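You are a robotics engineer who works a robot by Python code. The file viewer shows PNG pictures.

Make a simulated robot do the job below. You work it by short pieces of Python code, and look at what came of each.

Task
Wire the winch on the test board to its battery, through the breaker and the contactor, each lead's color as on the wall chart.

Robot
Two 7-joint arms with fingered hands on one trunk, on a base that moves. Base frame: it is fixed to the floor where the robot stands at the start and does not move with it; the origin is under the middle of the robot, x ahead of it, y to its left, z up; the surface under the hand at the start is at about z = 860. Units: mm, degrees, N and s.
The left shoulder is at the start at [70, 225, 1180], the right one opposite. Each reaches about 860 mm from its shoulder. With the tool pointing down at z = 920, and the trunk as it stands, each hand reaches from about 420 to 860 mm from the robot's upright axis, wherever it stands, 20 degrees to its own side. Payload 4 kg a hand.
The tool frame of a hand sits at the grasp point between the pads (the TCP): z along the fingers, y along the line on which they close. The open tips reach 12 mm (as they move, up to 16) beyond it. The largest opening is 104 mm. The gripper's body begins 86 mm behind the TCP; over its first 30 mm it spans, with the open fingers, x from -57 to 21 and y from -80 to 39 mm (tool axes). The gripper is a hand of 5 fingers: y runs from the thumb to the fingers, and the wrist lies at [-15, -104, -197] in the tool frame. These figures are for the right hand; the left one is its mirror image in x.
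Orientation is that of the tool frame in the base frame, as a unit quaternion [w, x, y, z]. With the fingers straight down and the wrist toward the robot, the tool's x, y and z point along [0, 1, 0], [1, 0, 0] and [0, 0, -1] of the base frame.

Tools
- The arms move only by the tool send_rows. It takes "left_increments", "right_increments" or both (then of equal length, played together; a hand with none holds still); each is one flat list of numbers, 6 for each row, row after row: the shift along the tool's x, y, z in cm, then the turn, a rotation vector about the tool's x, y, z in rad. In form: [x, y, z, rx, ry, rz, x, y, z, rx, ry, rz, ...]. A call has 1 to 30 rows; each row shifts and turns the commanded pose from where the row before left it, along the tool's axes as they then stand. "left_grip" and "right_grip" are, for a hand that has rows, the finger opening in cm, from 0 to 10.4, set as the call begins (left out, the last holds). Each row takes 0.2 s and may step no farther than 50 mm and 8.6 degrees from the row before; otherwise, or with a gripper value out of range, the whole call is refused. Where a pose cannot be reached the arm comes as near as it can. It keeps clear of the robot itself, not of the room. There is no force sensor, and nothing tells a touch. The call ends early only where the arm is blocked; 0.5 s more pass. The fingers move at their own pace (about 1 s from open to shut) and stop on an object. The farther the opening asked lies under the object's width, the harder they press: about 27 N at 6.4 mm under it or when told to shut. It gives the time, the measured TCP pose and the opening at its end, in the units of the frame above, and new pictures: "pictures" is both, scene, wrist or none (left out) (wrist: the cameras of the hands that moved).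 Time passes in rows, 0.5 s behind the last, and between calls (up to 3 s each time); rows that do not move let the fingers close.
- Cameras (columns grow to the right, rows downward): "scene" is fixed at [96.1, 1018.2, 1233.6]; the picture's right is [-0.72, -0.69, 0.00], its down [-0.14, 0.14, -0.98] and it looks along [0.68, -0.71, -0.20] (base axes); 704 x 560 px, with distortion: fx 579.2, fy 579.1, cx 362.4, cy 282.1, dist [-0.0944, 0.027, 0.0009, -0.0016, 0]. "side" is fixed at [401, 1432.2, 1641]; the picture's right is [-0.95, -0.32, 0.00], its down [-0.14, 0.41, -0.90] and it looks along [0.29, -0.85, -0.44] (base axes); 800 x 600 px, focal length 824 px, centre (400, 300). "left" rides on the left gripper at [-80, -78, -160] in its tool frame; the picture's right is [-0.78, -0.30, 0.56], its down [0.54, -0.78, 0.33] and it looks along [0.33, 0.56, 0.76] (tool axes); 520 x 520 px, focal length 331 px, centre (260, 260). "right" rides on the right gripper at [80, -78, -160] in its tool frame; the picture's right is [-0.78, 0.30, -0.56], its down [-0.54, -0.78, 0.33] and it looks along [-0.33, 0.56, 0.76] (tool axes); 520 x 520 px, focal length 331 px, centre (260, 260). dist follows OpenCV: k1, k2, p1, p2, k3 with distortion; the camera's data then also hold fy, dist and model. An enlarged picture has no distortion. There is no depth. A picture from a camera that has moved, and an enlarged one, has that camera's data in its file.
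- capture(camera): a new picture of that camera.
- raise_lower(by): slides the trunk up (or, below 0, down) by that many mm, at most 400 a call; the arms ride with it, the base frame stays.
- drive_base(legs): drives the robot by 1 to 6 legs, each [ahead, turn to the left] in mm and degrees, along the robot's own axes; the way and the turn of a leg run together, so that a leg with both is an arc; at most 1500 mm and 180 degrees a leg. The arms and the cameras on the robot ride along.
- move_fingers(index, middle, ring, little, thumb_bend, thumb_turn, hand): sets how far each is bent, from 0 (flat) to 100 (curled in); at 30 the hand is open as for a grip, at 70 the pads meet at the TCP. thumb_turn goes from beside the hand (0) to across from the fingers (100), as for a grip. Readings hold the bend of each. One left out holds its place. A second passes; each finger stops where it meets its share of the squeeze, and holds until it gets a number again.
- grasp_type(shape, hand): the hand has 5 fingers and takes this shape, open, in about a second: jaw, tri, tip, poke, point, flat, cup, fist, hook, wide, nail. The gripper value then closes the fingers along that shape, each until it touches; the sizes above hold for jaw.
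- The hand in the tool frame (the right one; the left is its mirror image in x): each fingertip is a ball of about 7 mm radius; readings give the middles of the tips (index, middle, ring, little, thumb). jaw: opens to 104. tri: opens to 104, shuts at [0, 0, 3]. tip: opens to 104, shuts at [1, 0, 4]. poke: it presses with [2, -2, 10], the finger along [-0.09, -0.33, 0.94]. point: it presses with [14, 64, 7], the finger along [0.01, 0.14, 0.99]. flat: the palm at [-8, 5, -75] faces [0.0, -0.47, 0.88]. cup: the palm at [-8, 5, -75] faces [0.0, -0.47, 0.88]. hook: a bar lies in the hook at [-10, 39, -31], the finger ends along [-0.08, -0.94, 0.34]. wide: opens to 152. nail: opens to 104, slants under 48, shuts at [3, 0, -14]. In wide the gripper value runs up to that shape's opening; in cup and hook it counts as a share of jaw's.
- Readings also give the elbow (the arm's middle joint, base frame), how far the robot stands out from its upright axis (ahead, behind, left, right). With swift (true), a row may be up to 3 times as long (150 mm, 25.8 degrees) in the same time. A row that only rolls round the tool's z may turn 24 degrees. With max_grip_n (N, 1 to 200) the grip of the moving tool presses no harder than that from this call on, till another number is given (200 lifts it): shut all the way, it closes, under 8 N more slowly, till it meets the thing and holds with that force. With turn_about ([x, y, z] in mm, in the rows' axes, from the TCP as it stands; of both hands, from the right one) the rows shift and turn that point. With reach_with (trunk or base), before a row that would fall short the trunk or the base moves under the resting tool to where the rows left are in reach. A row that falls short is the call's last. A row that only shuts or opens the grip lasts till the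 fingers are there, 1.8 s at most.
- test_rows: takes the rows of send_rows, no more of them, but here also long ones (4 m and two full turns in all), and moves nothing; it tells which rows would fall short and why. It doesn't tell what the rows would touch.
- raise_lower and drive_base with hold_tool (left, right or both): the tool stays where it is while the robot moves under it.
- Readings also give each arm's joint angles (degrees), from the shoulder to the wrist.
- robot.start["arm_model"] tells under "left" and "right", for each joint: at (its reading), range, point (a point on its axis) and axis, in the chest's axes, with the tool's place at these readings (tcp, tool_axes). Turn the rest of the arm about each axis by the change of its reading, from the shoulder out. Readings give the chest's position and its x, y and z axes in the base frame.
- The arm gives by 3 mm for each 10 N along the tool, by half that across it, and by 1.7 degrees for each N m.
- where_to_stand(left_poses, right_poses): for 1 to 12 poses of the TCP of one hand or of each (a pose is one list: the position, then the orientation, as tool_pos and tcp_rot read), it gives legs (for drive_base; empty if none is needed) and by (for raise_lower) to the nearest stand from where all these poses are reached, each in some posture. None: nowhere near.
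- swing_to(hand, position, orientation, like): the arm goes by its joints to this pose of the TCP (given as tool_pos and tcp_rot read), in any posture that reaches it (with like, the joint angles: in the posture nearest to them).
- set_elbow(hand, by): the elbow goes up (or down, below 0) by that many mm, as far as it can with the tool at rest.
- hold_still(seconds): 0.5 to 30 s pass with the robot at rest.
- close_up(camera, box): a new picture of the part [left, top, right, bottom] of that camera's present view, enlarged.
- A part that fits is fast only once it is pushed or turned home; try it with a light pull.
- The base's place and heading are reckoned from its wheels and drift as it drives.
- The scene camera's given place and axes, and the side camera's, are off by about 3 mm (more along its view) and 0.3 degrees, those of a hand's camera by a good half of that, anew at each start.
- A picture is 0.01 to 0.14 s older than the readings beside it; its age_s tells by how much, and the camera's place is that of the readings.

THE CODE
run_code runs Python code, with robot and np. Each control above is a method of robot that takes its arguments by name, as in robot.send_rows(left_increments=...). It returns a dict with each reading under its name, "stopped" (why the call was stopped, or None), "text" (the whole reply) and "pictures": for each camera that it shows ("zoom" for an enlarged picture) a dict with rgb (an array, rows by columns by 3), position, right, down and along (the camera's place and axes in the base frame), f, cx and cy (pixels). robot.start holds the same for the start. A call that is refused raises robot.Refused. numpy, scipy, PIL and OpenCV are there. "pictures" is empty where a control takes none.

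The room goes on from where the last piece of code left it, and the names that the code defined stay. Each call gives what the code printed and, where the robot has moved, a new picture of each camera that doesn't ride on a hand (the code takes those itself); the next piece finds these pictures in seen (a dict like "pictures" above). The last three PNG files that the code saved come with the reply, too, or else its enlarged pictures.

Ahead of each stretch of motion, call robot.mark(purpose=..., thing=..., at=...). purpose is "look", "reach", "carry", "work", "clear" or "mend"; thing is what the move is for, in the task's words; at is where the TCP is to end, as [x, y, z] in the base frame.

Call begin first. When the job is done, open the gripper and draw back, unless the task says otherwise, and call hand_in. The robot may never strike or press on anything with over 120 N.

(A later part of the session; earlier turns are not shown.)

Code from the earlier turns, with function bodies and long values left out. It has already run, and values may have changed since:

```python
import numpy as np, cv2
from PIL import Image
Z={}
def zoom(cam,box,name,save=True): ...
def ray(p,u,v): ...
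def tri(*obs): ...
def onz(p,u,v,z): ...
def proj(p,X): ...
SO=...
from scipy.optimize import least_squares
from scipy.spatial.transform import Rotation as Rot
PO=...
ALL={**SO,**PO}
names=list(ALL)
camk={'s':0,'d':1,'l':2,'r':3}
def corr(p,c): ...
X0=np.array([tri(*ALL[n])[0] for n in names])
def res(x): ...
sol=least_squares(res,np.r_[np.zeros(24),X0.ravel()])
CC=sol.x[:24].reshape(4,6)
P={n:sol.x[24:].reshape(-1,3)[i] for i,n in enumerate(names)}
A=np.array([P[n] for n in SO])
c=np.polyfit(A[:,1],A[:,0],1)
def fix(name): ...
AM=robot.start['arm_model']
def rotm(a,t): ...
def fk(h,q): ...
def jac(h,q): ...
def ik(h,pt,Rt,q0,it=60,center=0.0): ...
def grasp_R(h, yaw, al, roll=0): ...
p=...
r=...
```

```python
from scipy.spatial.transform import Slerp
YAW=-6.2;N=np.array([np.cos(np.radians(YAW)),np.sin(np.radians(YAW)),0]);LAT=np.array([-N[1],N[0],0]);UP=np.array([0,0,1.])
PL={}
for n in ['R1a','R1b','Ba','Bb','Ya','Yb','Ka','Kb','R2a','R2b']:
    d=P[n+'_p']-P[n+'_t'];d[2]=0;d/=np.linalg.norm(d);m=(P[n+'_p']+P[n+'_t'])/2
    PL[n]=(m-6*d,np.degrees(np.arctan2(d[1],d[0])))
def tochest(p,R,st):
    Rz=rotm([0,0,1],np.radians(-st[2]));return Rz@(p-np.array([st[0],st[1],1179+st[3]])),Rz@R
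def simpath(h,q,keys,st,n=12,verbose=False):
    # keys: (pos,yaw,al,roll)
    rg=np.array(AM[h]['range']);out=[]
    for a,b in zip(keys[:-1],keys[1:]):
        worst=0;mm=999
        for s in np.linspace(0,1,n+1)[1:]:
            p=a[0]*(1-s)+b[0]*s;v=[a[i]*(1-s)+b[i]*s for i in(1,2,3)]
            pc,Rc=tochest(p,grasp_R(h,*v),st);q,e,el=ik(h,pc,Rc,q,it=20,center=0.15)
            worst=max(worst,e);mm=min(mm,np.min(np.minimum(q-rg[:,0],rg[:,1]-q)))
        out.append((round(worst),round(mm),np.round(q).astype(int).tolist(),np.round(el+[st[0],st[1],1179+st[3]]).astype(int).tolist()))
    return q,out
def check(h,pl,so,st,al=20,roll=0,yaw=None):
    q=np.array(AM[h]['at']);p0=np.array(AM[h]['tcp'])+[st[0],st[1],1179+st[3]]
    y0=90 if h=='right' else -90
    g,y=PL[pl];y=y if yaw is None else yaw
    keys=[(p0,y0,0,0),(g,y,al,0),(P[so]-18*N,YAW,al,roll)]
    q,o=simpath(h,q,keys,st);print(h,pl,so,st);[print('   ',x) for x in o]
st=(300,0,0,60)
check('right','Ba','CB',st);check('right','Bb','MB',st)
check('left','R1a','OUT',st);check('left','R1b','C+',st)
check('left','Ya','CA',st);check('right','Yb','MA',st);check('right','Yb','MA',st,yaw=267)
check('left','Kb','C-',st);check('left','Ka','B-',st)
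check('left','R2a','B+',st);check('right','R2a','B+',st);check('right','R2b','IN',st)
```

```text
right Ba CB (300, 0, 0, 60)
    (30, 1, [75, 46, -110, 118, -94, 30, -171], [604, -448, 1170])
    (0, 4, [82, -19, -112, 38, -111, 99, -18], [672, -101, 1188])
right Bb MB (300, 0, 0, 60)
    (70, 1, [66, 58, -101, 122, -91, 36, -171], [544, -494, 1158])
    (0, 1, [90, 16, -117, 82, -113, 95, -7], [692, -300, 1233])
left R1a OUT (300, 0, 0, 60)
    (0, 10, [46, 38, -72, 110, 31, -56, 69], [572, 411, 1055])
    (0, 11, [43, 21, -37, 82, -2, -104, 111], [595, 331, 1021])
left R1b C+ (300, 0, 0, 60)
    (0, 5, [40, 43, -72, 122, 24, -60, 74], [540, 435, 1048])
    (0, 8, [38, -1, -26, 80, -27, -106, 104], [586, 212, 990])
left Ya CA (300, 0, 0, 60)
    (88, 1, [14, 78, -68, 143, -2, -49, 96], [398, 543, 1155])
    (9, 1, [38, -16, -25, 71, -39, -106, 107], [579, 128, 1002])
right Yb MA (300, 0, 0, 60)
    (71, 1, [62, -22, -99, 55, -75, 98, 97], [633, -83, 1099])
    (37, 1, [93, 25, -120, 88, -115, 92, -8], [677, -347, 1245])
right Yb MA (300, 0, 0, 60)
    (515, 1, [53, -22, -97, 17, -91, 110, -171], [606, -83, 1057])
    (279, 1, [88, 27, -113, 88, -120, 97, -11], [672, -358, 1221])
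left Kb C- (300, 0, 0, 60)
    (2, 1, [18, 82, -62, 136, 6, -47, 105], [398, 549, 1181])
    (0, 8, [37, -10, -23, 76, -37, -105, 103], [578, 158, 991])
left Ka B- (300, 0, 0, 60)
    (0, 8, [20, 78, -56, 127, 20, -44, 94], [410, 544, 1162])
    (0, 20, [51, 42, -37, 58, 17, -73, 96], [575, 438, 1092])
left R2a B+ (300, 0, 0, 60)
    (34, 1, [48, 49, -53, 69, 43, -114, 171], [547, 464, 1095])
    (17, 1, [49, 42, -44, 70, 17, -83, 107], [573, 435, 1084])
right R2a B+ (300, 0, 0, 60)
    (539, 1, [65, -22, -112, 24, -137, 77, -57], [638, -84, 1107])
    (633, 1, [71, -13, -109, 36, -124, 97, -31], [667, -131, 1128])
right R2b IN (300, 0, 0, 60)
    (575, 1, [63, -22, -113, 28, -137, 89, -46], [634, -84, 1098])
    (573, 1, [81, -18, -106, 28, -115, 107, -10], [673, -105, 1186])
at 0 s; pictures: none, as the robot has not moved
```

```python
def solve_all(h,p,R,st,psis=np.arange(-60,181,10)):
    """analytic-ish: for each swivel psi (0=elbow down, 90=elbow outward) give joint solutions"""
    m=AM[h];rg=np.array(m['range']);at=np.array(m['at']);pts=np.array(m['point']);ax=np.array(m['axis']);ax=ax/np.linalg.norm(ax,axis=1)[:,None]
    pc,Rc=tochest(np.array(p,float),R,st);R0=np.array(m['tool_axes']).T
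    Sh=pts[1];W0=pts[5];E0=pts[3];W=pc+Rc@R0.T@(W0-np.array(m['tcp']));D=np.linalg.norm(W-Sh)
    g=np.arange(8,144.1,.25)
    key=('dd',h)
    if key not in _c:_c[key]=np.array([np.linalg.norm(rotm(ax[3],np.radians(t-at[3]))@(W0-E0)+E0-Sh) for t in g])
    dd=_c[key]
    if D>dd[0] or D<dd[-1]:return []
    q4=np.interp(-D,-dd,g);R4=rotm(ax[3],np.radians(q4-at[3]));W1=R4@(W0-E0)+E0
    def frame(u,v):
        u=u/np.linalg.norm(u);v=v-(v@u)*u;v/=np.linalg.norm(v);return np.column_stack([u,v,np.cross(u,v)])
    F1=frame(W1-Sh,E0-Sh);u=(W-Sh)/D;dn=np.array([-0.3,0,-1.]);dn-=(dn@u)*u;dn/=np.linalg.norm(dn);sd=np.cross(u,dn)*(1 if h=='left' else -1)
    def three(Rt,a,b,c):
        v=Rt@c;sols=[]
        # find t2 : a.(R_b c)=a.v
        k0=(a@b)*(b@c);kc=a@c-k0;ks=a@np.cross(b,c);r=np.hypot(kc,ks);x=(a@v-k0)/r
        if abs(x)>1:return []
        for s in(1,-1):
            t2=np.arctan2(ks,kc)+s*np.arccos(x);R2=rotm(b,t2);w=R2@c
            w1=w-(w@a)*a;v1=v-(v@a)*a;t1=np.arctan2(a@np.cross(w1,v1),w1@v1)
            R3=(rotm(a,t1)@R2).T@Rt;t3=Rot.from_matrix(R3).as_rotvec()@c
            sols.append(np.degrees([t1,t2,t3]))
        return sols
    out=[]
    wrap=lambda x:(x+180)%360-180
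    for psi in psis:
        e=dn*np.cos(np.radians(psi))+sd*np.sin(np.radians(psi));Rs=frame(u,e)@F1.T
        Rw=(Rs@R4).T@Rc@R0.T
        for s in three(Rs,*ax[:3]):
            for w in three(Rw,*ax[4:]):
                q=wrap(np.r_[s+at[:3],q4,w+at[4:]]);mg=np.min(np.minimum(q-rg[:,0],rg[:,1]-q))
                el=rotm([0,0,1],np.radians(st[2]))@(Rs@(E0-Sh)+Sh)+[st[0],st[1],1179+st[3]]
                if mg>0:out.append((psi,mg,q,el))
    return out
_c={}
def summ(h,p,R,st):
    o=solve_all(h,p,R,st);s=''
    for br in (1,-1):
        sg=br*(1 if h=='right' else -1)
        b=[x for x in o if np.sign(x[2][5])==sg]
        if b:
            be=max(b,key=lambda x:x[1]);s+=f" {'A' if br==1 else 'B'}: psi{min(x[0] for x in b)}..{max(x[0] for x in b)} best {be[0]} m{be[1]:.0f} q{np.round(be[2]).astype(int).tolist()}"
    return s
for st in [(290,40,0,140)]:
  for h in('left','right'):
    print(h,st)
    for n,(g,y) in PL.items():print('  ',n,summ(h,g,grasp_R(h,y,20),st))
    for n in SO:print('  ',n,summ(h,P[n]-18*N,grasp_R(h,YAW,20),st))
```

```text
left (290, 40, 0, 140)
   R1a  A: psi-20..140 best 70 m49 q[41, 28, -75, 95, 23, -49, 70] B: psi30..110 best 70 m7 q[41, 28, -75, 95, -157, 49, -110]
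   R1b  A: psi-20..140 best 30 m37 q[7, 16, -38, 107, 13, -61, 38]
   Ba  A: psi-10..130 best 80 m33 q[54, 10, -88, 76, 98, -64, -48] B: psi-10..140 best 80 m33 q[54, 10, -88, 76, -82, 64, 132]
   Bb  A: psi0..130 best 80 m25 q[54, 2, -91, 72, 97, -61, -44] B: psi0..150 best 80 m25 q[54, 2, -91, 72, -83, 61, 136]
   Ya  A: psi-20..120 best -10 m13 q[-34, -9, 6, 131, 22, -64, -11] B: psi-20..120 best -20 m5 q[-33, -18, 11, 131, -157, 67, 159]
   Yb  A: psi-20..120 best -10 m9 q[-47, -11, 7, 135, 28, -58, -19] B: psi-20..120 best -10 m9 q[-47, -11, 7, 135, -152, 58, 161]
   Ka  A: psi-30..120 best 10 m27 q[-14, 9, 6, 117, 19, -63, 19] B: psi0..50 best 20 m3 q[-15, 17, 1, 117, -161, 60, -152]
   Kb  A: psi-20..120 best 0 m19 q[-23, -1, 10, 125, 18, -63, 8] B: psi-20..20 best -20 m2 q[-19, -18, 21, 125, -162, 68, 169]
   R2a  A: psi-60..140 best -40 m18 q[41, -5, 45, 58, -71, -97, 133] B: psi-60..140 best 120 m23 q[77, 39, -124, 58, -91, 87, 11]
   R2b  A: psi-60..130 best -30 m18 q[28, -5, 38, 76, -63, -97, 120] B: psi-60..130 best 110 m25 q[73, 52, -114, 76, -108, 90, 13]
   B-  A: psi-60..140 best 20 m47 q[43, 24, -9, 49, -10, -66, 89] B: psi-60..140 best 110 m34 q[76, 40, -113, 49, -126, 53, -53]
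   B+  A: psi-60..130 best 80 m43 q[60, 39, -76, 61, 29, -72, 125] B: psi-60..130 best 110 m33 q[78, 38, -114, 61, -131, 62, -42]
   IN  A: psi-40..140 best 90 m31 q[66, 31, -90, 69, 34, -82, 141] B: psi-40..140 best 110 m32 q[79, 29, -113, 69, -132, 75, -30]
   OUT  A: psi-30..140 best 90 m27 q[67, 25, -91, 69, 34, -87, 145] B: psi-30..140 best 110 m33 q[78, 22, -113, 69, -131, 80, -26]
   C+  A: psi-10..140 best 90 m22 q[67, 11, -93, 63, 35, -93, 150] B: psi-10..140 best 110 m29 q[77, 9, -112, 63, -128, 86, -22]
   C-  A: psi0..150 best 90 m20 q[67, 4, -93, 58, 36, -95, 152] B: psi0..150 best 110 m25 q[76, 2, -111, 58, -127, 88, -21]
   CA  A: psi10..150 best 90 m18 q[67, -5, -94, 50, 36, -95, 152] B: psi10..150 best 90 m18 q[67, -5, -94, 50, -144, 95, -28]
   CB  A: psi30..140 best 90 m8 q[66, -15, -94, 37, 37, -93, 151] B: psi30..140 best 90 m8 q[66, -15, -94, 37, -143, 93, -29]
   MB 
   MA 
right (290, 40, 0, 140)
   R1a 
   R1b  A: psi40..140 best 80 m9 q[60, -14, -86, 26, -93, 106, 61] B: psi40..140 best 80 m9 q[60, -14, -86, 26, 87, -106, -119]
   Ba  A: psi-20..130 best 30 m28 q[4, 22, -22, 106, -120, 84, 144] B: psi-20..130 best 40 m38 q[8, 29, -30, 106, 65, -77, -32]
   Bb  A: psi-10..130 best 40 m31 q[-1, 33, -20, 109, -111, 80, 141] B: psi-10..120 best 40 m35 q[-1, 33, -20, 109, 69, -80, -39]
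   Ya 
   Yb 
   Ka 
   Kb 
   R2a 
   R2b 
   B- 
   B+ 
   IN 
   OUT 
   C+ 
   C- 
   CA 
   CB  A: psi30..140 best 90 m7 q[67, -16, -93, 31, -139, 96, -24] B: psi30..140 best 90 m7 q[67, -16, -93, 31, 41, -96, 156]
   MB  A: psi-20..140 best 120 m24 q[84, 17, -123, 74, -117, 85, -8] B: psi-20..120 best 10 m15 q[30, -4, -18, 74, -37, -100, 113]
   MA  A: psi-20..140 best 110 m27 q[79, 28, -114, 79, -127, 88, -13] B: psi-20..120 best 0 m18 q[26, -5, -6, 79, -43, -94, 102]
at 0 s; pictures: none, as the robot has not moved
```

```python
def bestA(p,R,st):
    o=[x for x in solve_all('left',p,R,st,psis=np.arange(-20,141,20)) if x[2][5]<0]
    return int(max([x[1] for x in o],default=-1))
print(list(PL),list(SO))
for al in (20,30):
  for st in [(290,0,0,140),(290,0,-15,140),(290,0,-25,140),(290,-20,-30,140),(290,-20,-30,60),(290,-20,-40,100),(290,-20,-30,220),(250,-20,-35,140)]:
    print(al,st,[bestA(g,grasp_R('left',y,al),st) for g,y in PL.values()],[bestA(P[n]-18*N,grasp_R('left',YAW,al),st) for n in SO],[bestA(P[n]-18*N,grasp_R('left',YAW,al,-15),st) for n in ('MB','MA')])
print(grasp_R('left',YAW,20,-15)@[15,-104,-197],grasp_R('left',YAW,20,0)@[15,-104,-197])
```

```text
['R1a', 'R1b', 'Ba', 'Bb', 'Ya', 'Yb', 'Ka', 'Kb', 'R2a', 'R2b'] ['B-', 'B+', 'IN', 'OUT', 'C+', 'C-', 'CA', 'CB', 'MB', 'MA']
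20 (290, 0, 0, 140) [46, 34, 39, 31, 13, 9, 29, 21, 12, 15] [39, 47, 32, 27, 20, 18, 17, 17, -1, -1] [-1, -1]
20 (290, 0, -15, 140) [34, 25, 49, 50, 10, 8, 23, 16, 10, 14] [56, 45, 31, 27, 21, 18, 14, 10, -1, -1] [12, -1]
20 (290, 0, -25, 140) [28, 20, 41, 43, 10, 1, 22, 16, 10, 16] [55, 44, 30, 25, 18, 16, 13, 11, 9, -1] [10, 12]
20 (290, -20, -30, 140) [26, 18, 36, 37, 6, -1, 21, 13, 13, 18] [54, 45, 31, 26, 19, 16, 13, 10, 8, 8] [10, 9]
20 (290, -20, -30, 60) [14, 5, 25, 26, -1, -1, 13, 6, 3, 9] [43, 39, 28, 23, 19, 15, 11, 8, -1, 1] [0, 2]
20 (290, -20, -40, 100) [16, 8, 24, 24, -1, -1, 15, 8, 10, 16] [49, 41, 32, 28, 22, 19, 16, 14, 4, 1] [6, 3]
20 (290, -20, -30, 220) [40, 32, 49, 50, 14, 2, 22, 16, 24, 29] [43, 55, 39, 35, 30, 27, 24, 21, 15, -1] [18, 14]
20 (250, -20, -35, 140) [30, 21, 39, 39, 9, -1, 24, 15, 15, 20] [47, 50, 36, 31, 23, 20, 17, 14, 10, 10] [12, 13]
30 (290, 0, 0, 140) [48, 37, 34, 26, 17, 14, 33, 24, 16, 21] [48, 49, 36, 31, 23, 19, 17, 15, -1, -1] [-1, -1]
30 (290, 0, -15, 140) [37, 28, 49, 46, 15, 13, 28, 21, 15, 21] [57, 48, 34, 29, 22, 18, 15, 13, 1, -1] [10, -1]
30 (290, 0, -25, 140) [31, 23, 49, 51, 8, 4, 25, 15, 16, 22] [58, 48, 36, 32, 27, 24, 21, 18, 9, 1] [13, 10]
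30 (290, -20, -30, 140) [29, 22, 44, 45, 10, 0, 21, 15, 18, 25] [59, 50, 37, 34, 28, 24, 21, 18, 7, 9] [11, 11]
30 (290, -20, -30, 60) [17, 9, 33, 34, 5, -1, 18, 12, 13, 17] [48, 42, 30, 25, 16, 13, 11, 8, 5, 1] [10, 9]
30 (290, -20, -40, 100) [20, 13, 31, 32, 1, -1, 17, 9, 16, 24] [55, 47, 36, 31, 22, 18, 14, 11, 10, 7] [18, 15]
30 (290, -20, -30, 220) [44, 37, 57, 59, 13, 4, 22, 18, 28, 35] [48, 55, 47, 42, 31, 27, 24, 22, 15, 4] [19, 14]
30 (250, -20, -35, 140) [34, 25, 47, 48, 12, 1, 24, 16, 20, 26] [53, 53, 42, 38, 29, 26, 23, 20, 13, 11] [16, 13]
[-86.8 -44.8 200.8] [-92.2 -94.6 180. ]
at 0 s; pictures: none, as the robot has not moved
```

```python
al=22
for st in [(280,-20,-20,220),(280,-20,-25,220),(280,-20,-30,240),(260,-30,-30,220),(250,-40,-25,200),(250,-50,-20,200),(270,-40,-20,200),(270,-40,-15,200),(240,-50,-30,220)]:
    a=[bestA(g,grasp_R('left',y,al),st) for g,y in PL.values()];b=[bestA(P[n]-18*N,grasp_R('left',YAW,al,-5),st) for n in SO];c=[bestA(P[n]-18*N,grasp_R('left',YAW,al,ro),st) for ro in (-15,-25) for n in ('MB','MA')]
    print(st,round(np.hypot(526-st[0],-221-st[1])),a,b,c)
```

```text
(280, -20, -20, 220) 318 [47, 38, 59, 53, 24, 17, 31, 24, 24, 28] [32, 54, 42, 36, 28, 25, 22, 21, 8, -1] [15, -1, 18, 11]
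(280, -20, -25, 220) 318 [44, 36, 56, 58, 20, 17, 27, 19, 24, 29] [36, 57, 42, 36, 29, 27, 24, 21, 16, -1] [17, 11, 21, 14]
(280, -20, -30, 240) 318 [46, 38, 57, 58, 12, 11, 24, 18, 28, 33] [31, 55, 45, 39, 31, 29, 26, 24, 16, -1] [21, 13, 25, 18]
(260, -30, -30, 220) 327 [45, 37, 56, 56, 13, 9, 27, 19, 27, 31] [22, 51, 44, 39, 33, 30, 28, 25, 18, -1] [22, 15, 26, 20]
(250, -40, -25, 200) 330 [45, 36, 56, 57, 16, 13, 32, 23, 26, 29] [10, 48, 44, 39, 32, 29, 26, 23, 19, -1] [21, 14, 23, 17]
(250, -50, -20, 200) 325 [48, 38, 54, 57, 23, 13, 35, 28, 27, 29] [-1, 42, 45, 39, 30, 27, 24, 21, 15, -1] [20, 9, 22, 16]
(270, -40, -20, 200) 314 [44, 35, 56, 57, 24, 16, 33, 25, 24, 28] [26, 52, 42, 36, 29, 26, 22, 19, 15, -1] [20, 10, 20, 16]
(270, -40, -15, 200) 314 [47, 38, 54, 51, 26, 20, 36, 29, 24, 27] [17, 48, 43, 36, 28, 25, 23, 21, 3, -1] [15, -1, 19, 10]
(240, -50, -30, 220) 333 [48, 40, 58, 58, 15, 13, 30, 22, 21, 34] [-1, 39, 48, 42, 35, 32, 30, 27, 20, 8] [24, 18, 27, 22]
at 0 s; pictures: none, as the robot has not moved
```

```python
robot.mark(purpose='reach',thing="blue lead's first plug",at=[626,-42,872])
r=robot.drive_base(legs=[[140,0],[140,-25]]);print(r['stopped'],r['robot x, y, heading'])
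r=robot.raise_lower(by=210);print(r['text']);last=r
```

```text
None [287.7, -30.1, -24.2]
t: 6.6
left_tool_pos: [818.1, 127.4, 1391.4]
left_tcp_rot: [-0.001, 0.841, 0.541, 0.0]
left_opening: 103.7
left_shape: jaw
left_bend: [30.0, 30.0, 30.0, 30.0, 30.0, 97.0]
left_fingertips: [[-6.2, 58.3, 2.8], [10.5, 59.0, 3.9], [28.0, 60.1, -0.5], [43.1, 57.0, -19.9], [0.1, -59.3, 1.6]]
left_joint angles: [64.3, 70.8, -15.1, 120.3, 81.5, -110.0, 35.9]
left_elbow: [672.1, 381.1, 1356.2]
right_tool_pos: [733.8, -289.1, 1368.3]
right_tcp_rot: [0.0, 0.841, 0.541, 0.0]
right_opening: 103.7
right_shape: jaw
right_bend: [30.0, 30.0, 30.0, 30.0, 30.0, 97.0]
right_fingertips: [[6.5, 57.8, 2.8], [-10.5, 59.5, 4.2], [-27.5, 58.1, -0.6], [-42.7, 57.0, -19.3], [0.1, -59.1, 2.2]]
right_joint angles: [100.7, 25.6, -70.2, 105.9, -111.1, 103.2, -106.3]
right_elbow: [474.3, -502.1, 1455.0]
trunk travel left (down, up): [-885.0, 55.0]
robot x, y, heading: [287.6, -30.1, -24.2]
stands out: [594.0, 270.0, 613.0, 420.0]
chest position: [283.5, -29.2, 1389.4]
chest axes: [[0.9095, -0.4156, -0.0002], [0.4156, 0.9095, -0.0001], [0.0002, 0.0, 1.0]]
at 7 s; pictures: scene, side
```

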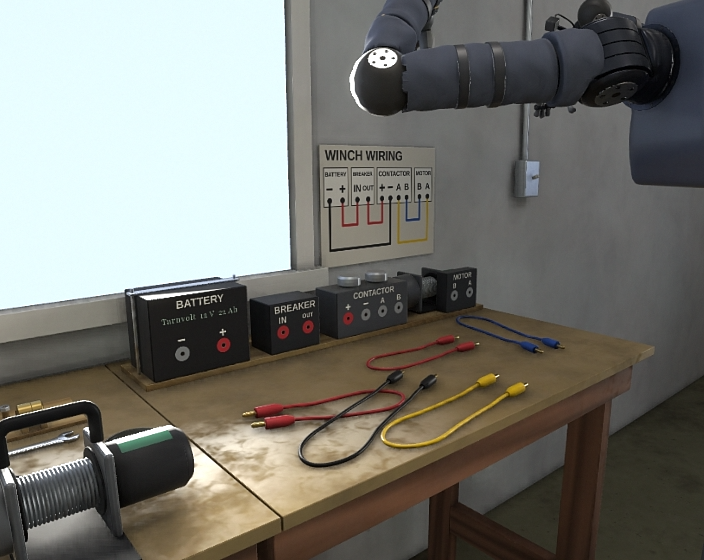

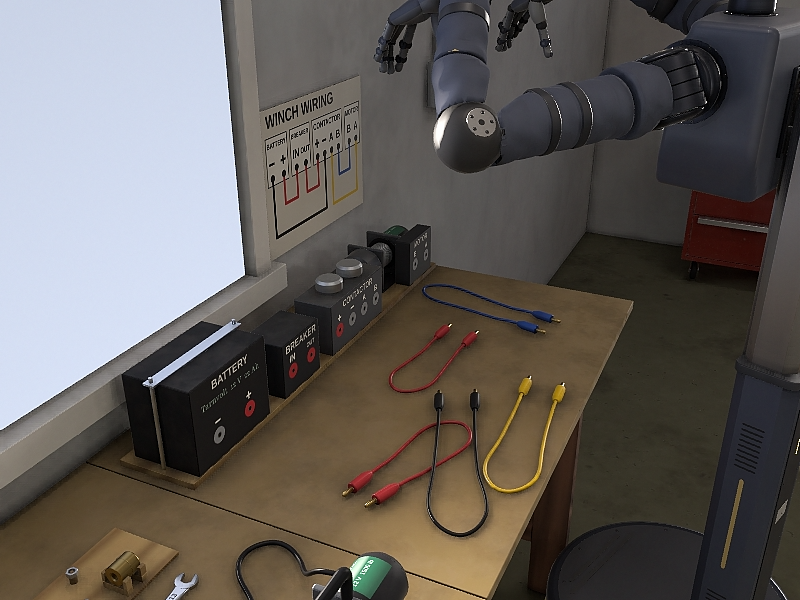

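```python
r=robot.grasp_type(shape='tri',hand='left');last=r
print(r['left_bend'],r['left_fingertips'],r['left_opening'])
def cap(cam,name,save=True):
    p=robot.capture(camera=cam)['pictures'][cam];Z[name]=p
    if save:Image.fromarray(p['rgb']).save(name+'.png')
    return p
cap('left','l10');cap('right','r10');zoom('side',[350,0,570,110],'d10')
```

```text
[31.0, 30.0, 92.0, 92.0, 30.0, 97.0] [[-8.3, 58.1, 3.1], [9.0, 59.1, 3.4], [25.0, -8.1, -49.2], [36.0, -9.0, -55.2], [0.1, -59.3, 1.6]] 102.3
at 7 s; pictures: scene, side, l10.png, r10.png, d10.png
```

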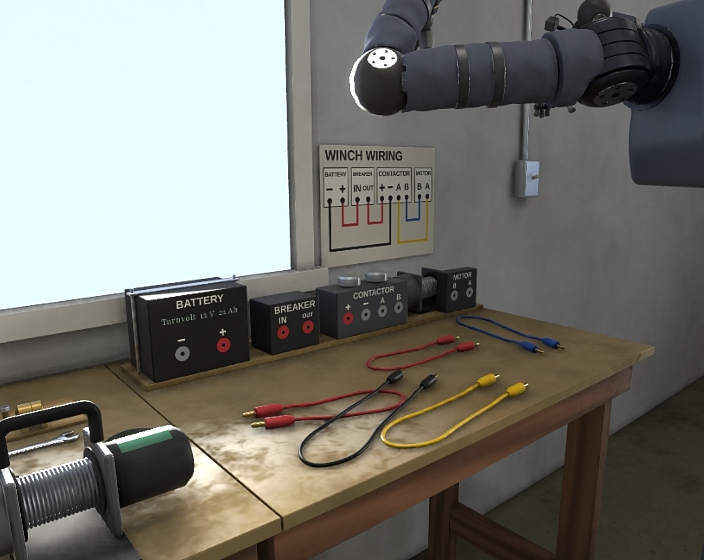

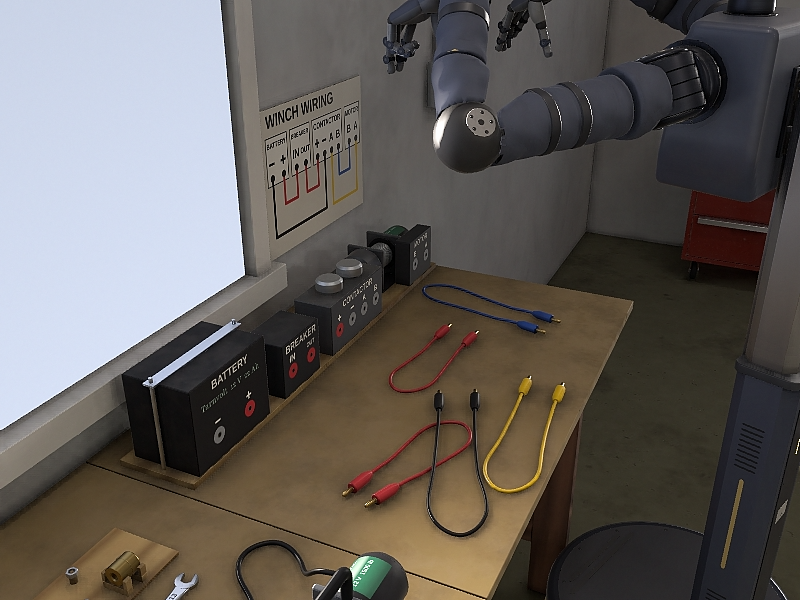

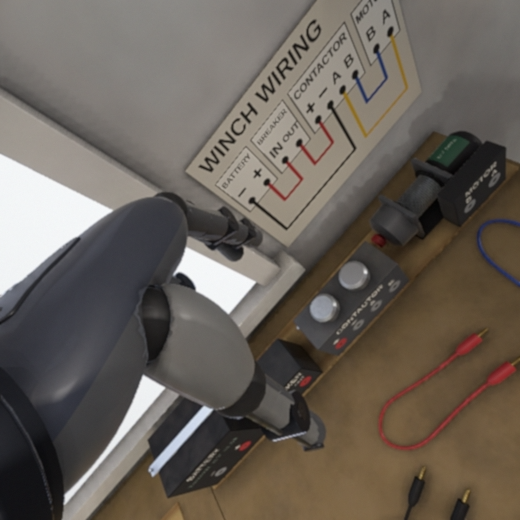

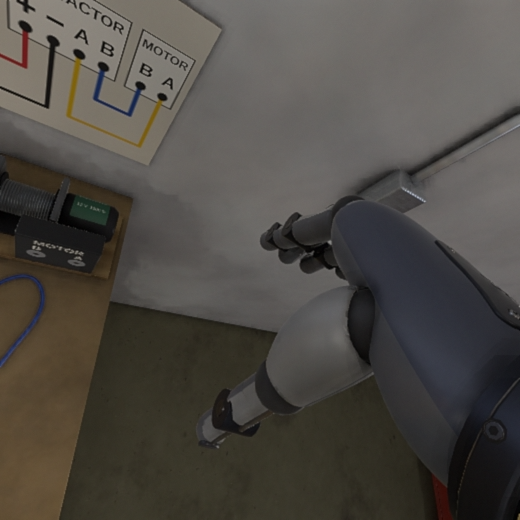

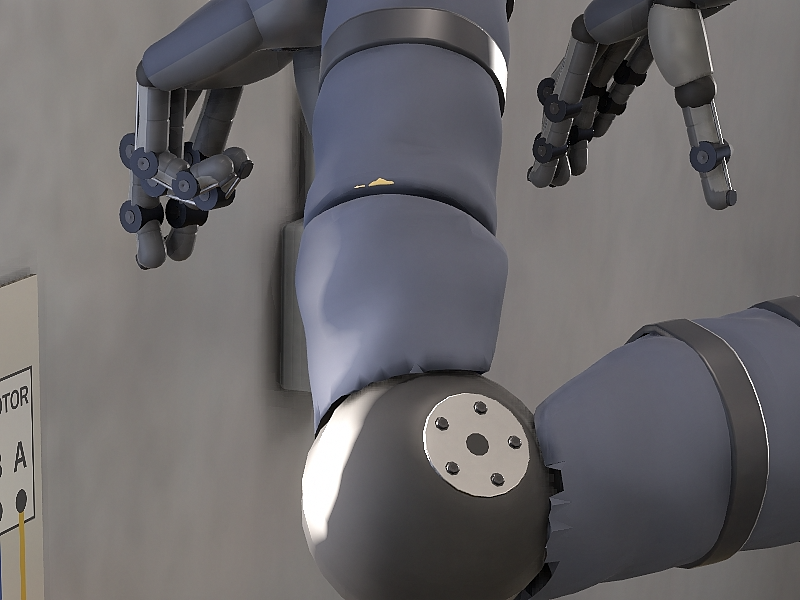

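```python
def mark_img(name,pts,out=None,cam=None):
    im=Z[name]['rgb'].copy()
    for X in pts:
        u,v=proj(cam or Z[name],X)
        if np.isfinite(u) and abs(u)<3000 and abs(v)<3000: cv2.drawMarker(im,(int(round(u)),int(round(v))),(0,255,0),cv2.MARKER_CROSS,7,1)
    Image.fromarray(im).save((out or name)+'.png')
zoom('left',[320,280,520,520],'l11');zoom('left',[420,130,520,230],'l12');zoom('left',[220,360,340,480],'l13')
for n in('l11','l12','l13'):mark_img(n,list(P.values()))
print(Z['l11']['position'],Z['l10']['position'])
```

```text
[ 714.5   86.3 1552.7] [ 714.5   86.3 1552.7]
at 7 s; pictures: l11.png, l12.png, l13.png
```

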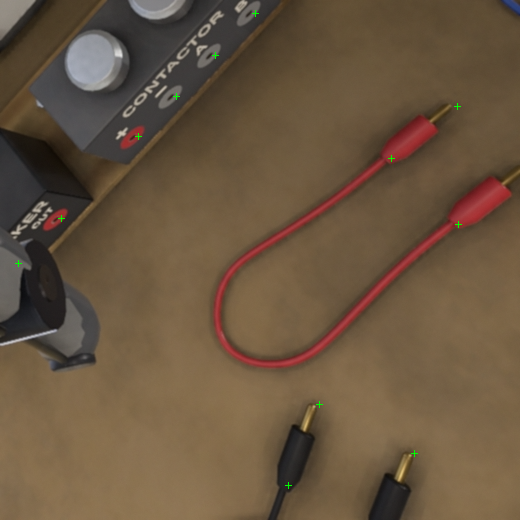

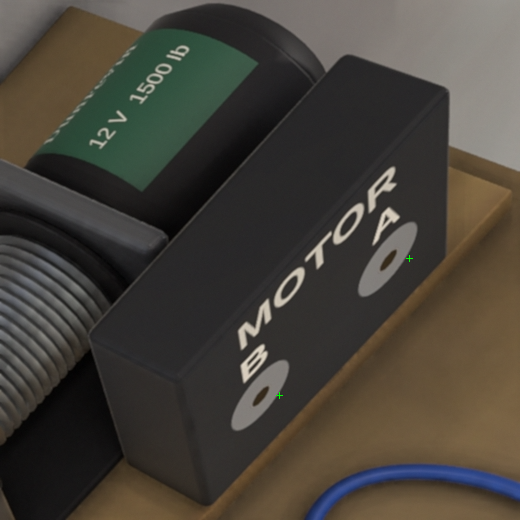

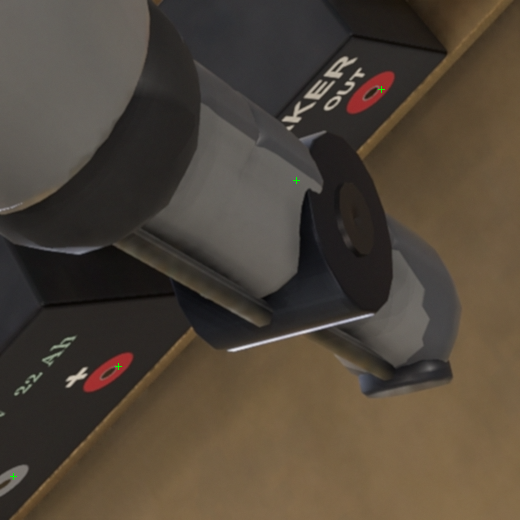

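```python
OBS={k:list(v) for k,v in ALL.items()}
def add(n,im,u,v):OBS.setdefault(n,[]).append((im,u,v))
for n,u,v in [('C+',132.5,137.5),('C-',170.5,97),('CA',209,55),('CB',249,13),('OUT',56,220),('R1a_t',385,158),('R1a_p',451,105),('R1b_t',452,224),('Ka_p',313,405),('Ka_t',283,486),('Kb_p',408,453)]:add(n,'l11',u,v)
add('MB','l12',260.5,395.5);add('MA','l12',388,260);add('OUT','l13',371,92);add('B+','l13',108,372)
PRE=set(['l0','l1','l2','l3','r0','r1','r2'])
def camcorr(name,C,od,pn=None):
    p=Z[name];k=camk[name[0]];q=dict(p);A=np.column_stack([p['right'],p['down'],p['along']]).astype(float)
    U,_,Vt=np.linalg.svd(A);A=U@Vt
    pos=p['position']+A@C[k,:3];A=A@Rot.from_rotvec(np.radians(C[k,3:])).as_matrix()
    if pn is not None: pos=pos+pn[:3];A=Rot.from_rotvec(np.radians(pn[3:])).as_matrix()@A
    if k<2 or name in PRE:   # into the frame the robot now reckons in
        Rz=rotm([0,0,1],np.radians(od[2]));o=np.array([800,100,0.]);pos=Rz@(pos-o)+o+[od[0],od[1],0];A=Rz@A
    q['position']=pos;q['right'],q['down'],q['along']=A.T
    return q
def posekey(name):return (name[0],)+tuple(np.round(Z[name]['position'],0))
def BA(verbose=True):
    global CM,OD,P,PN
    nm=list(OBS);ims=sorted({o[0] for v in OBS.values() for o in v});keys=sorted({posekey(i) for i in ims if i[0] in 'lr'})
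    def unpack(x):return x[:24].reshape(4,6),x[24:27],x[27:27+6*len(keys)].reshape(-1,6),x[27+6*len(keys):].reshape(-1,3)
    so=[i for i,n in enumerate(nm) if n in SO];pl=[i for i,n in enumerate(nm) if n in PO]
    def res(x,det=False):
        C,od,pn,X=unpack(x);cams={i:camcorr(i,C,od,pn[keys.index(posekey(i))] if i[0] in 'lr' else None) for i in ims};r=[];dd=[]
        for i,n in enumerate(nm):
            for im,u,v in OBS[n]:
                p=cams[im];dist=(X[i]-p['position'])@p['along'];e=(proj(p,X[i])-[u,v])*dist/p['f']
                r+=list(e/np.hypot(0.2 if n not in PO else 0.7,0.5*dist/p['f']));dd.append((n,im,e))
        if det:return dd
        for k in range(4):
            s=1 if k<2 else .6
            r+=list(C[k,:3]/(2.5*s))+list(C[k,3:]/(0.25*s))
        r+=list(od/[10,10,1])+list((pn/[.3,.3,.3,.06,.06,.06]).ravel())
        r+=list((X[so,2]-X[so,2].mean())/0.15)+list((X[pl,2]-X[pl,2].mean())/0.7)+[(X[so,2].mean()-X[pl,2].mean()-46)/0.5]
        c=np.polyfit(X[so,1],X[so,0],1);r+=list((X[so,0]-np.polyval(c,X[so,1]))/0.15)
        return np.array(r)
    x0=np.r_[np.zeros(27+6*len(keys)),np.array([P[n] if n in P else tri(*OBS[n])[0] for n in nm]).ravel()]
    s=least_squares(res,x0);CM,OD,pn,X=unpack(s.x);P={n:X[i] for i,n in enumerate(nm)};PN=dict(zip(keys,pn))
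    global YAW,N,LAT
    c=np.polyfit(X[so,1],X[so,0],1);YAW=-np.degrees(np.arctan(c[0]));N=np.array([np.cos(np.radians(YAW)),np.sin(np.radians(YAW)),0]);LAT=np.array([-N[1],N[0],0])
    for n in PL:
        d=P[n+'_p']-P[n+'_t'];d[2]=0;d/=np.linalg.norm(d);m=(P[n+'_p']+P[n+'_t'])/2;PL[n]=(m-6*d,np.degrees(np.arctan2(d[1],d[0])))
    if verbose:
        with np.printoptions(precision=2):
            print('rms',np.sqrt(np.mean(s.fun**2)),'od',OD,'yaw',YAW);print(CM)
            print([(n,im,np.round(e,1).tolist()) for n,im,e in res(s.x,True) if np.linalg.norm(e)>1.3])
        print({n:np.round(P[n],1).tolist() for n in SO})
def cc(name):return camcorr(name,CM,OD)
def T(*obs):return tri(*[(cc(o[0]),o[1],o[2]) for o in obs])
BA();print(PL)
ST=(283.5,-29.2,-24.5,210)
for al in (12,16):
    print(al,[bestA(g,grasp_R('left',y,al),ST) for g,y in PL.values()],[bestA(P[n]-18*N,grasp_R('left',YAW,al,0),ST) for n in SO],[bestA(P[n]-18*N,grasp_R('left',YAW,al,ro),ST) for ro in (-15,-25) for n in ('MB','MA')])
```

```text
rms 0.47878340535769365 od [4.35 2.26 0.24] yaw -5.934584663988956
[[ 1.5  -3.78 -4.89  0.07 -0.06  0.22]
 [-1.12 -0.23  2.79  0.14 -0.35 -0.15]
 [-0.5   0.22  2.92  0.11  0.06 -0.03]
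 [ 1.25  1.19 -0.53 -0.01  0.08 -0.02]]
[]
{'B-': [998.7, 545.3, 916.1], 'B+': [990.4, 465.8, 916.2], 'IN': [977.0, 336.5, 916.2], 'OUT': [970.8, 276.8, 916.1], 'C+': [960.0, 172.4, 916.1], 'C-': [954.8, 122.8, 916.1], 'CA': [949.7, 73.0, 916.2], 'CB': [944.5, 23.1, 916.1], 'MB': [924.3, -170.6, 916.1], 'MA': [918.1, -230.2, 916.1]}
{'R1a': (array([800.2,  33.2, 869.6]), np.float64(-101.31268499610815)), 'R1b': (array([741. ,  44.8, 870.1]), np.float64(-101.0040397035138)), 'Ba': (array([642.2, -44.9, 869.9]), np.float64(160.4909172837335)), 'Bb': (array([ 621.4, -100.8,  870.1]), np.float64(160.68844916885945)), 'Ya': (array([603.1, 182.8, 869.8]), np.float64(-92.4318496679983)), 'Yb': (array([543.4, 186.5, 869.8]), np.float64(-93.04017556240005)), 'Ka': (array([732.4, 279.9, 870. ]), np.float64(-75.01736378355577)), 'Kb': (array([675. , 257.4, 869.8]), np.float64(-76.45463203565666)), 'R2a': (array([779.5, 525.8, 870. ]), np.float64(72.26587208708544)), 'R2b': (array([735.3, 539.5, 870.1]), np.float64(63.7964293332994))}
12 [40, 31, 46, 47, 22, 21, 29, 21, 21, 23] [26, 51, 39, 32, 24, 22, 19, 17, 8, -1] [19, 13, 23, 19]
16 [41, 32, 49, 50, 21, 23, 28, 20, 22, 25] [32, 53, 40, 35, 27, 24, 22, 20, 14, -1] [19, 14, 22, 20]
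at 7 s; pictures: none, as the robot has not moved
```

```python
AL=14
def q2R(q):return Rot.from_quat([q[1],q[2],q[3],q[0]]).as_matrix()
def cur():return np.array(last['left_tool_pos'],float),q2R(last['left_tcp_rot'])
def plan(ways,vmax=42,wmax=7.5,start=None,ease=True):
    """ways: list of (pos,R); corners are rounded; returns poses for each row"""
    p0,R0=start or cur();ps=[p0]+[np.array(w[0],float) for w in ways];Rs=[R0]+[w[1] for w in ways]
    dp=[];dR=[]
    for a in range(len(ways)):
        rv=Rot.from_matrix(Rs[a].T@Rs[a+1]).as_rotvec();L=max(np.linalg.norm(ps[a+1]-ps[a])/vmax,np.degrees(np.linalg.norm(rv))/wmax,.05)
        m=max(2,int(np.ceil(L*10)))
        for s in np.arange(m)/m:dp.append(ps[a]*(1-s)+ps[a+1]*s);dR.append(Rs[a]@Rot.from_rotvec(rv*s).as_matrix())
    dp.append(ps[-1]);dR.append(Rs[-1]);dp=np.array(dp);M=len(dp)-1
    if len(ways)>1:
        k=8;pad=np.vstack([2*dp[0]-dp[min(k,M):0:-1],dp,2*dp[-1]-dp[-2:-2-min(k,M):-1]]);k=min(k,M)
        dp=np.array([pad[i:i+2*k+1].mean(0) for i in range(M+1)])
    n=max(1,int(np.ceil(M/10)))
    if ease and n>=2:w=np.r_[.35,.75,np.ones(max(n-2,0)),.7,.3]
    else:w=np.ones(n)
    t=np.cumsum(w)/w.sum()*M;sl=Slerp(np.arange(M+1),Rot.from_matrix(dR))
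    return [(np.array([np.interp(x,np.arange(M+1),dp[:,j]) for j in range(3)]),sl(min(x,M)).as_matrix()) for x in t]
def rows(poses,start=None):
    p,R=start or cur();out=[]
    for pn,Rn in poses:
        out+=list(R.T@(pn-p)/10)+list(Rot.from_matrix(R.T@Rn).as_rotvec());p,R=pn,Rn
    return [float(x) for x in out]
def test(ways,**k):
    ps=plan(ways,**k);rr=rows(ps)
    if len(ps)>30: rr=rows(ps[1::2]+[ps[-1]])
    r=robot.test_rows(left_increments=rr);print(len(ps),r['text']);return r
def show():
    p,R=cur();print('tcp',p,'open',last['left_opening'],'q',last['left_joint angles'],'elbow',last['left_elbow'],'chest z',last['chest position'][2],'stopped',last['stopped'])
def go(ways,grip=None,quiet=False,extra={},**k):
    global last
    ps=plan(ways,**k);rr=rows(ps)
    nch=int(np.ceil(len(ps)/30));per=int(np.ceil(len(ps)/nch))*6
    for i in range(0,len(rr),per):
        kw=dict(left_increments=rr[i:i+per],**extra)
        if grip is not None and i==0:kw['left_grip']=grip
        last=robot.send_rows(**kw)
        if last['stopped']:print('STOPPED',last['stopped']);break
    p,R=cur();e=p-ways[-1][0];ea=np.degrees(Rot.from_matrix(R@ways[-1][1].T).as_rotvec())
    if not quiet:show();print('  err',e,ea)
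    return last
def GR(y,roll=0,al=None):return grasp_R('left',y,AL if al is None else al,roll)
def dirv(y):return np.array([np.cos(np.radians(y)),np.sin(np.radians(y)),0])
g,y=PL['Ba'];g=g-dirv(y)
W=[(g+[0,0,60],GR(y))]
r=test(W)
```

```text
15 every row is in reach
left fingertips at the last pose, as now bent (base frame): [[616.0, -97.0, 930.0], [631.0, -104.0, 925.0], [681.0, -50.0, 973.0], [692.0, -53.0, 976.0], [663.0, 10.0, 929.0]]
at 7 s; pictures: scene, side
```

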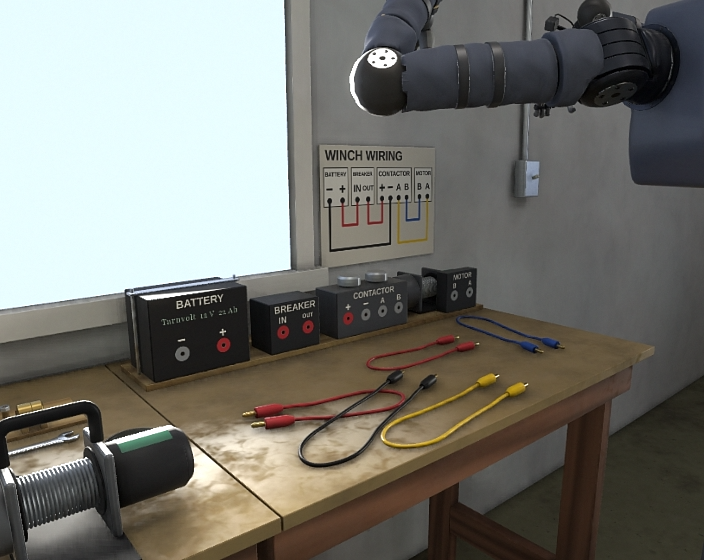

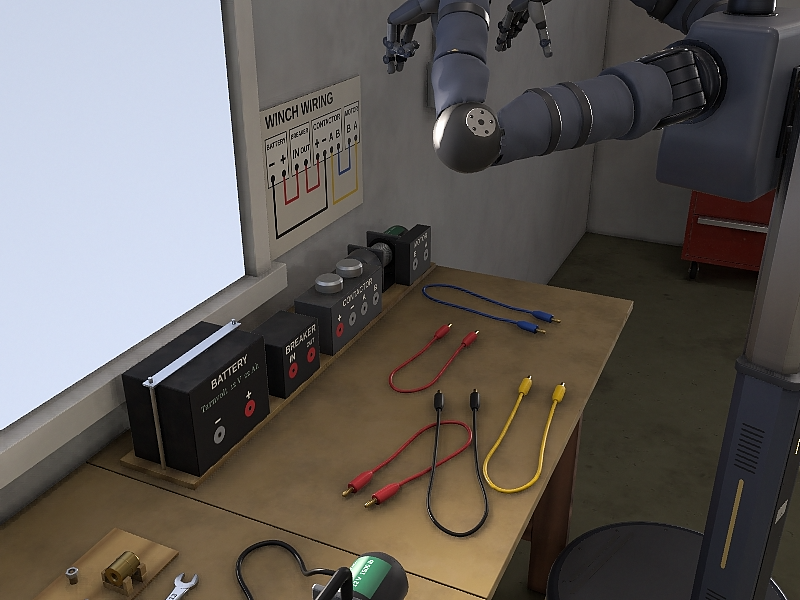

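```python
def topview(name,out,x0=480,x1=1020,y0=-300,y1=640,z=863,s=1.1):
    p=cc(name);xs=np.arange(x1,x0,-1/s);ys=np.arange(y1,y0,-1/s);X,Y=np.meshgrid(xs,ys,indexing='ij')
    D=np.stack([X,Y,np.full_like(X,z)],-1)-p['position'];w=D@p['along']
    u=p['cx']+p['f']*(D@p['right'])/w;v=p['cy']+p['f']*(D@p['down'])/w
    im=cv2.remap(p['rgb'],u.astype('f4'),v.astype('f4'),cv2.INTER_CUBIC)
    for x in range(500,x1,100):cv2.line(im,(0,int((x1-x)*s)),(12,int((x1-x)*s)),(255,255,255));cv2.putText(im,str(x),(14,int((x1-x)*s)+4),0,.35,(255,255,255))
    for y in range(-300,y1,100):cv2.line(im,(int((y1-y)*s),im.shape[0]-10),(int((y1-y)*s),im.shape[0]),(255,255,255));cv2.putText(im,str(y),(int((y1-y)*s)-10,im.shape[0]-14),0,.35,(255,255,255))
    for n in SO:cv2.putText(im,n,(int((y1-P[n][1])*s)-8,int((x1-P[n][0])*s)),0,.4,(0,255,0))
    Image.fromarray(im).save(out+'.png');return im
zoom('side',[200,230,640,560],'d11',save=False);topview('d11','top')
def length(name,pts):
    X=np.array([onz(cc(name),u,v,864) for u,v in pts]);return np.linalg.norm(np.diff(X,axis=0),axis=1).sum()
print('K',length('d3',[(350,165),(345,230),(335,330),(319,430),(320,475),(345,515),(385,540),(425,546),(470,525),(495,480),(493,430),(470,350),(462,260),(461,165)]))
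print('Y',length('d3',[(605,115),(560,210),(520,280),(493,330),(495,370),(525,402),(570,413),(620,398),(655,365),(668,290),(685,210),(709,138)]))
print('R2',length('d3',[(145,355),(210,305),(270,245),(320,212),(375,198),(425,207),(447,235),(435,270),(385,305),(320,345),(227,395)]))
print('B',length('d4',[(502,248),(400,222),(250,175),(120,137),(72,105),(75,80),(120,69),(200,76),(350,130),(480,177),(573,200)]))
print('R1',length('l11',[(385,158),(310,215),(240,262),(220,300),(222,340),(250,361),(290,361),(330,340),(400,268),(452,224)]))
```

```text
K 646.6780854956271
Y 568.2760656657942
R2 420.3504148088201
B 546.3722835833548
R1 433.3083828086829
at 7 s; pictures: top.png
```

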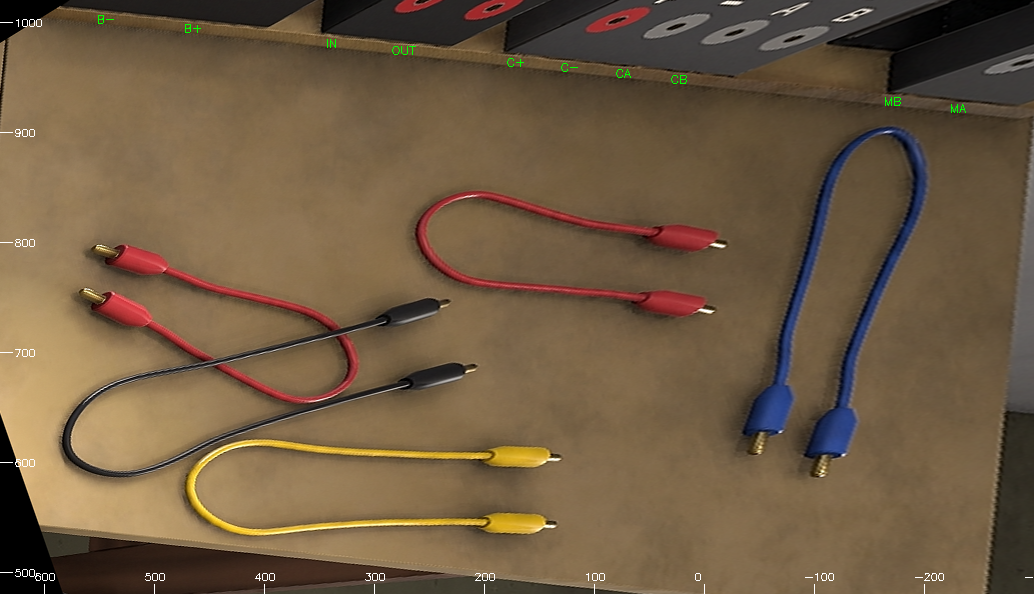

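```python
g,y=PL['R1a'];g=g-dirv(y)
robot.mark(purpose='reach',thing="first red lead's plug",at=[float(v) for v in g+[0,0,5]])
W=[(g+[0,0,50],GR(y))]
r=test(W)
if 'every row' in r['text']:
    go(W,grip=4.0);print(last['left_fingertips'],last['left_bend'])
    cap('left','l20')
    u,v=proj(cc('s0'),g+[0,0,35]);zoom('scene',[u-60,v-48,u+60,v+48],'s20')
    u,v=proj(cc('d0'),g+[0,0,35]);zoom('side',[u-68,v-51,u+68,v+51],'d20')
```

```text
14 every row is in reach
left fingertips at the last pose, as now bent (base frame): [[856.0, 14.0, 919.0], [860.0, 30.0, 914.0], [800.0, 71.0, 963.0], [801.0, 83.0, 966.0], [743.0, 45.0, 918.0]]
tcp [798.5  34.2 919.6] open 39.2 q [5.7, 58.3, -44.1, 112.0, 11.9, -45.9, 78.6] elbow [581.3, 383.6, 1211.5] chest z 1391.7 stopped None
  err [-1.9  0.1 -0. ] [-0.1 -0.  -0.2]
[[-8.8, 27.0, 4.1], [9.6, 26.9, 4.2], [25.2, -6.7, -55.2], [36.4, -8.5, -62.4], [-0.5, -27.8, 2.9]] [54.0, 55.0, 95.0, 96.0, 55.0, 100.0]
at 11 s; pictures: scene, side, l20.png, s20.png, d20.png
```

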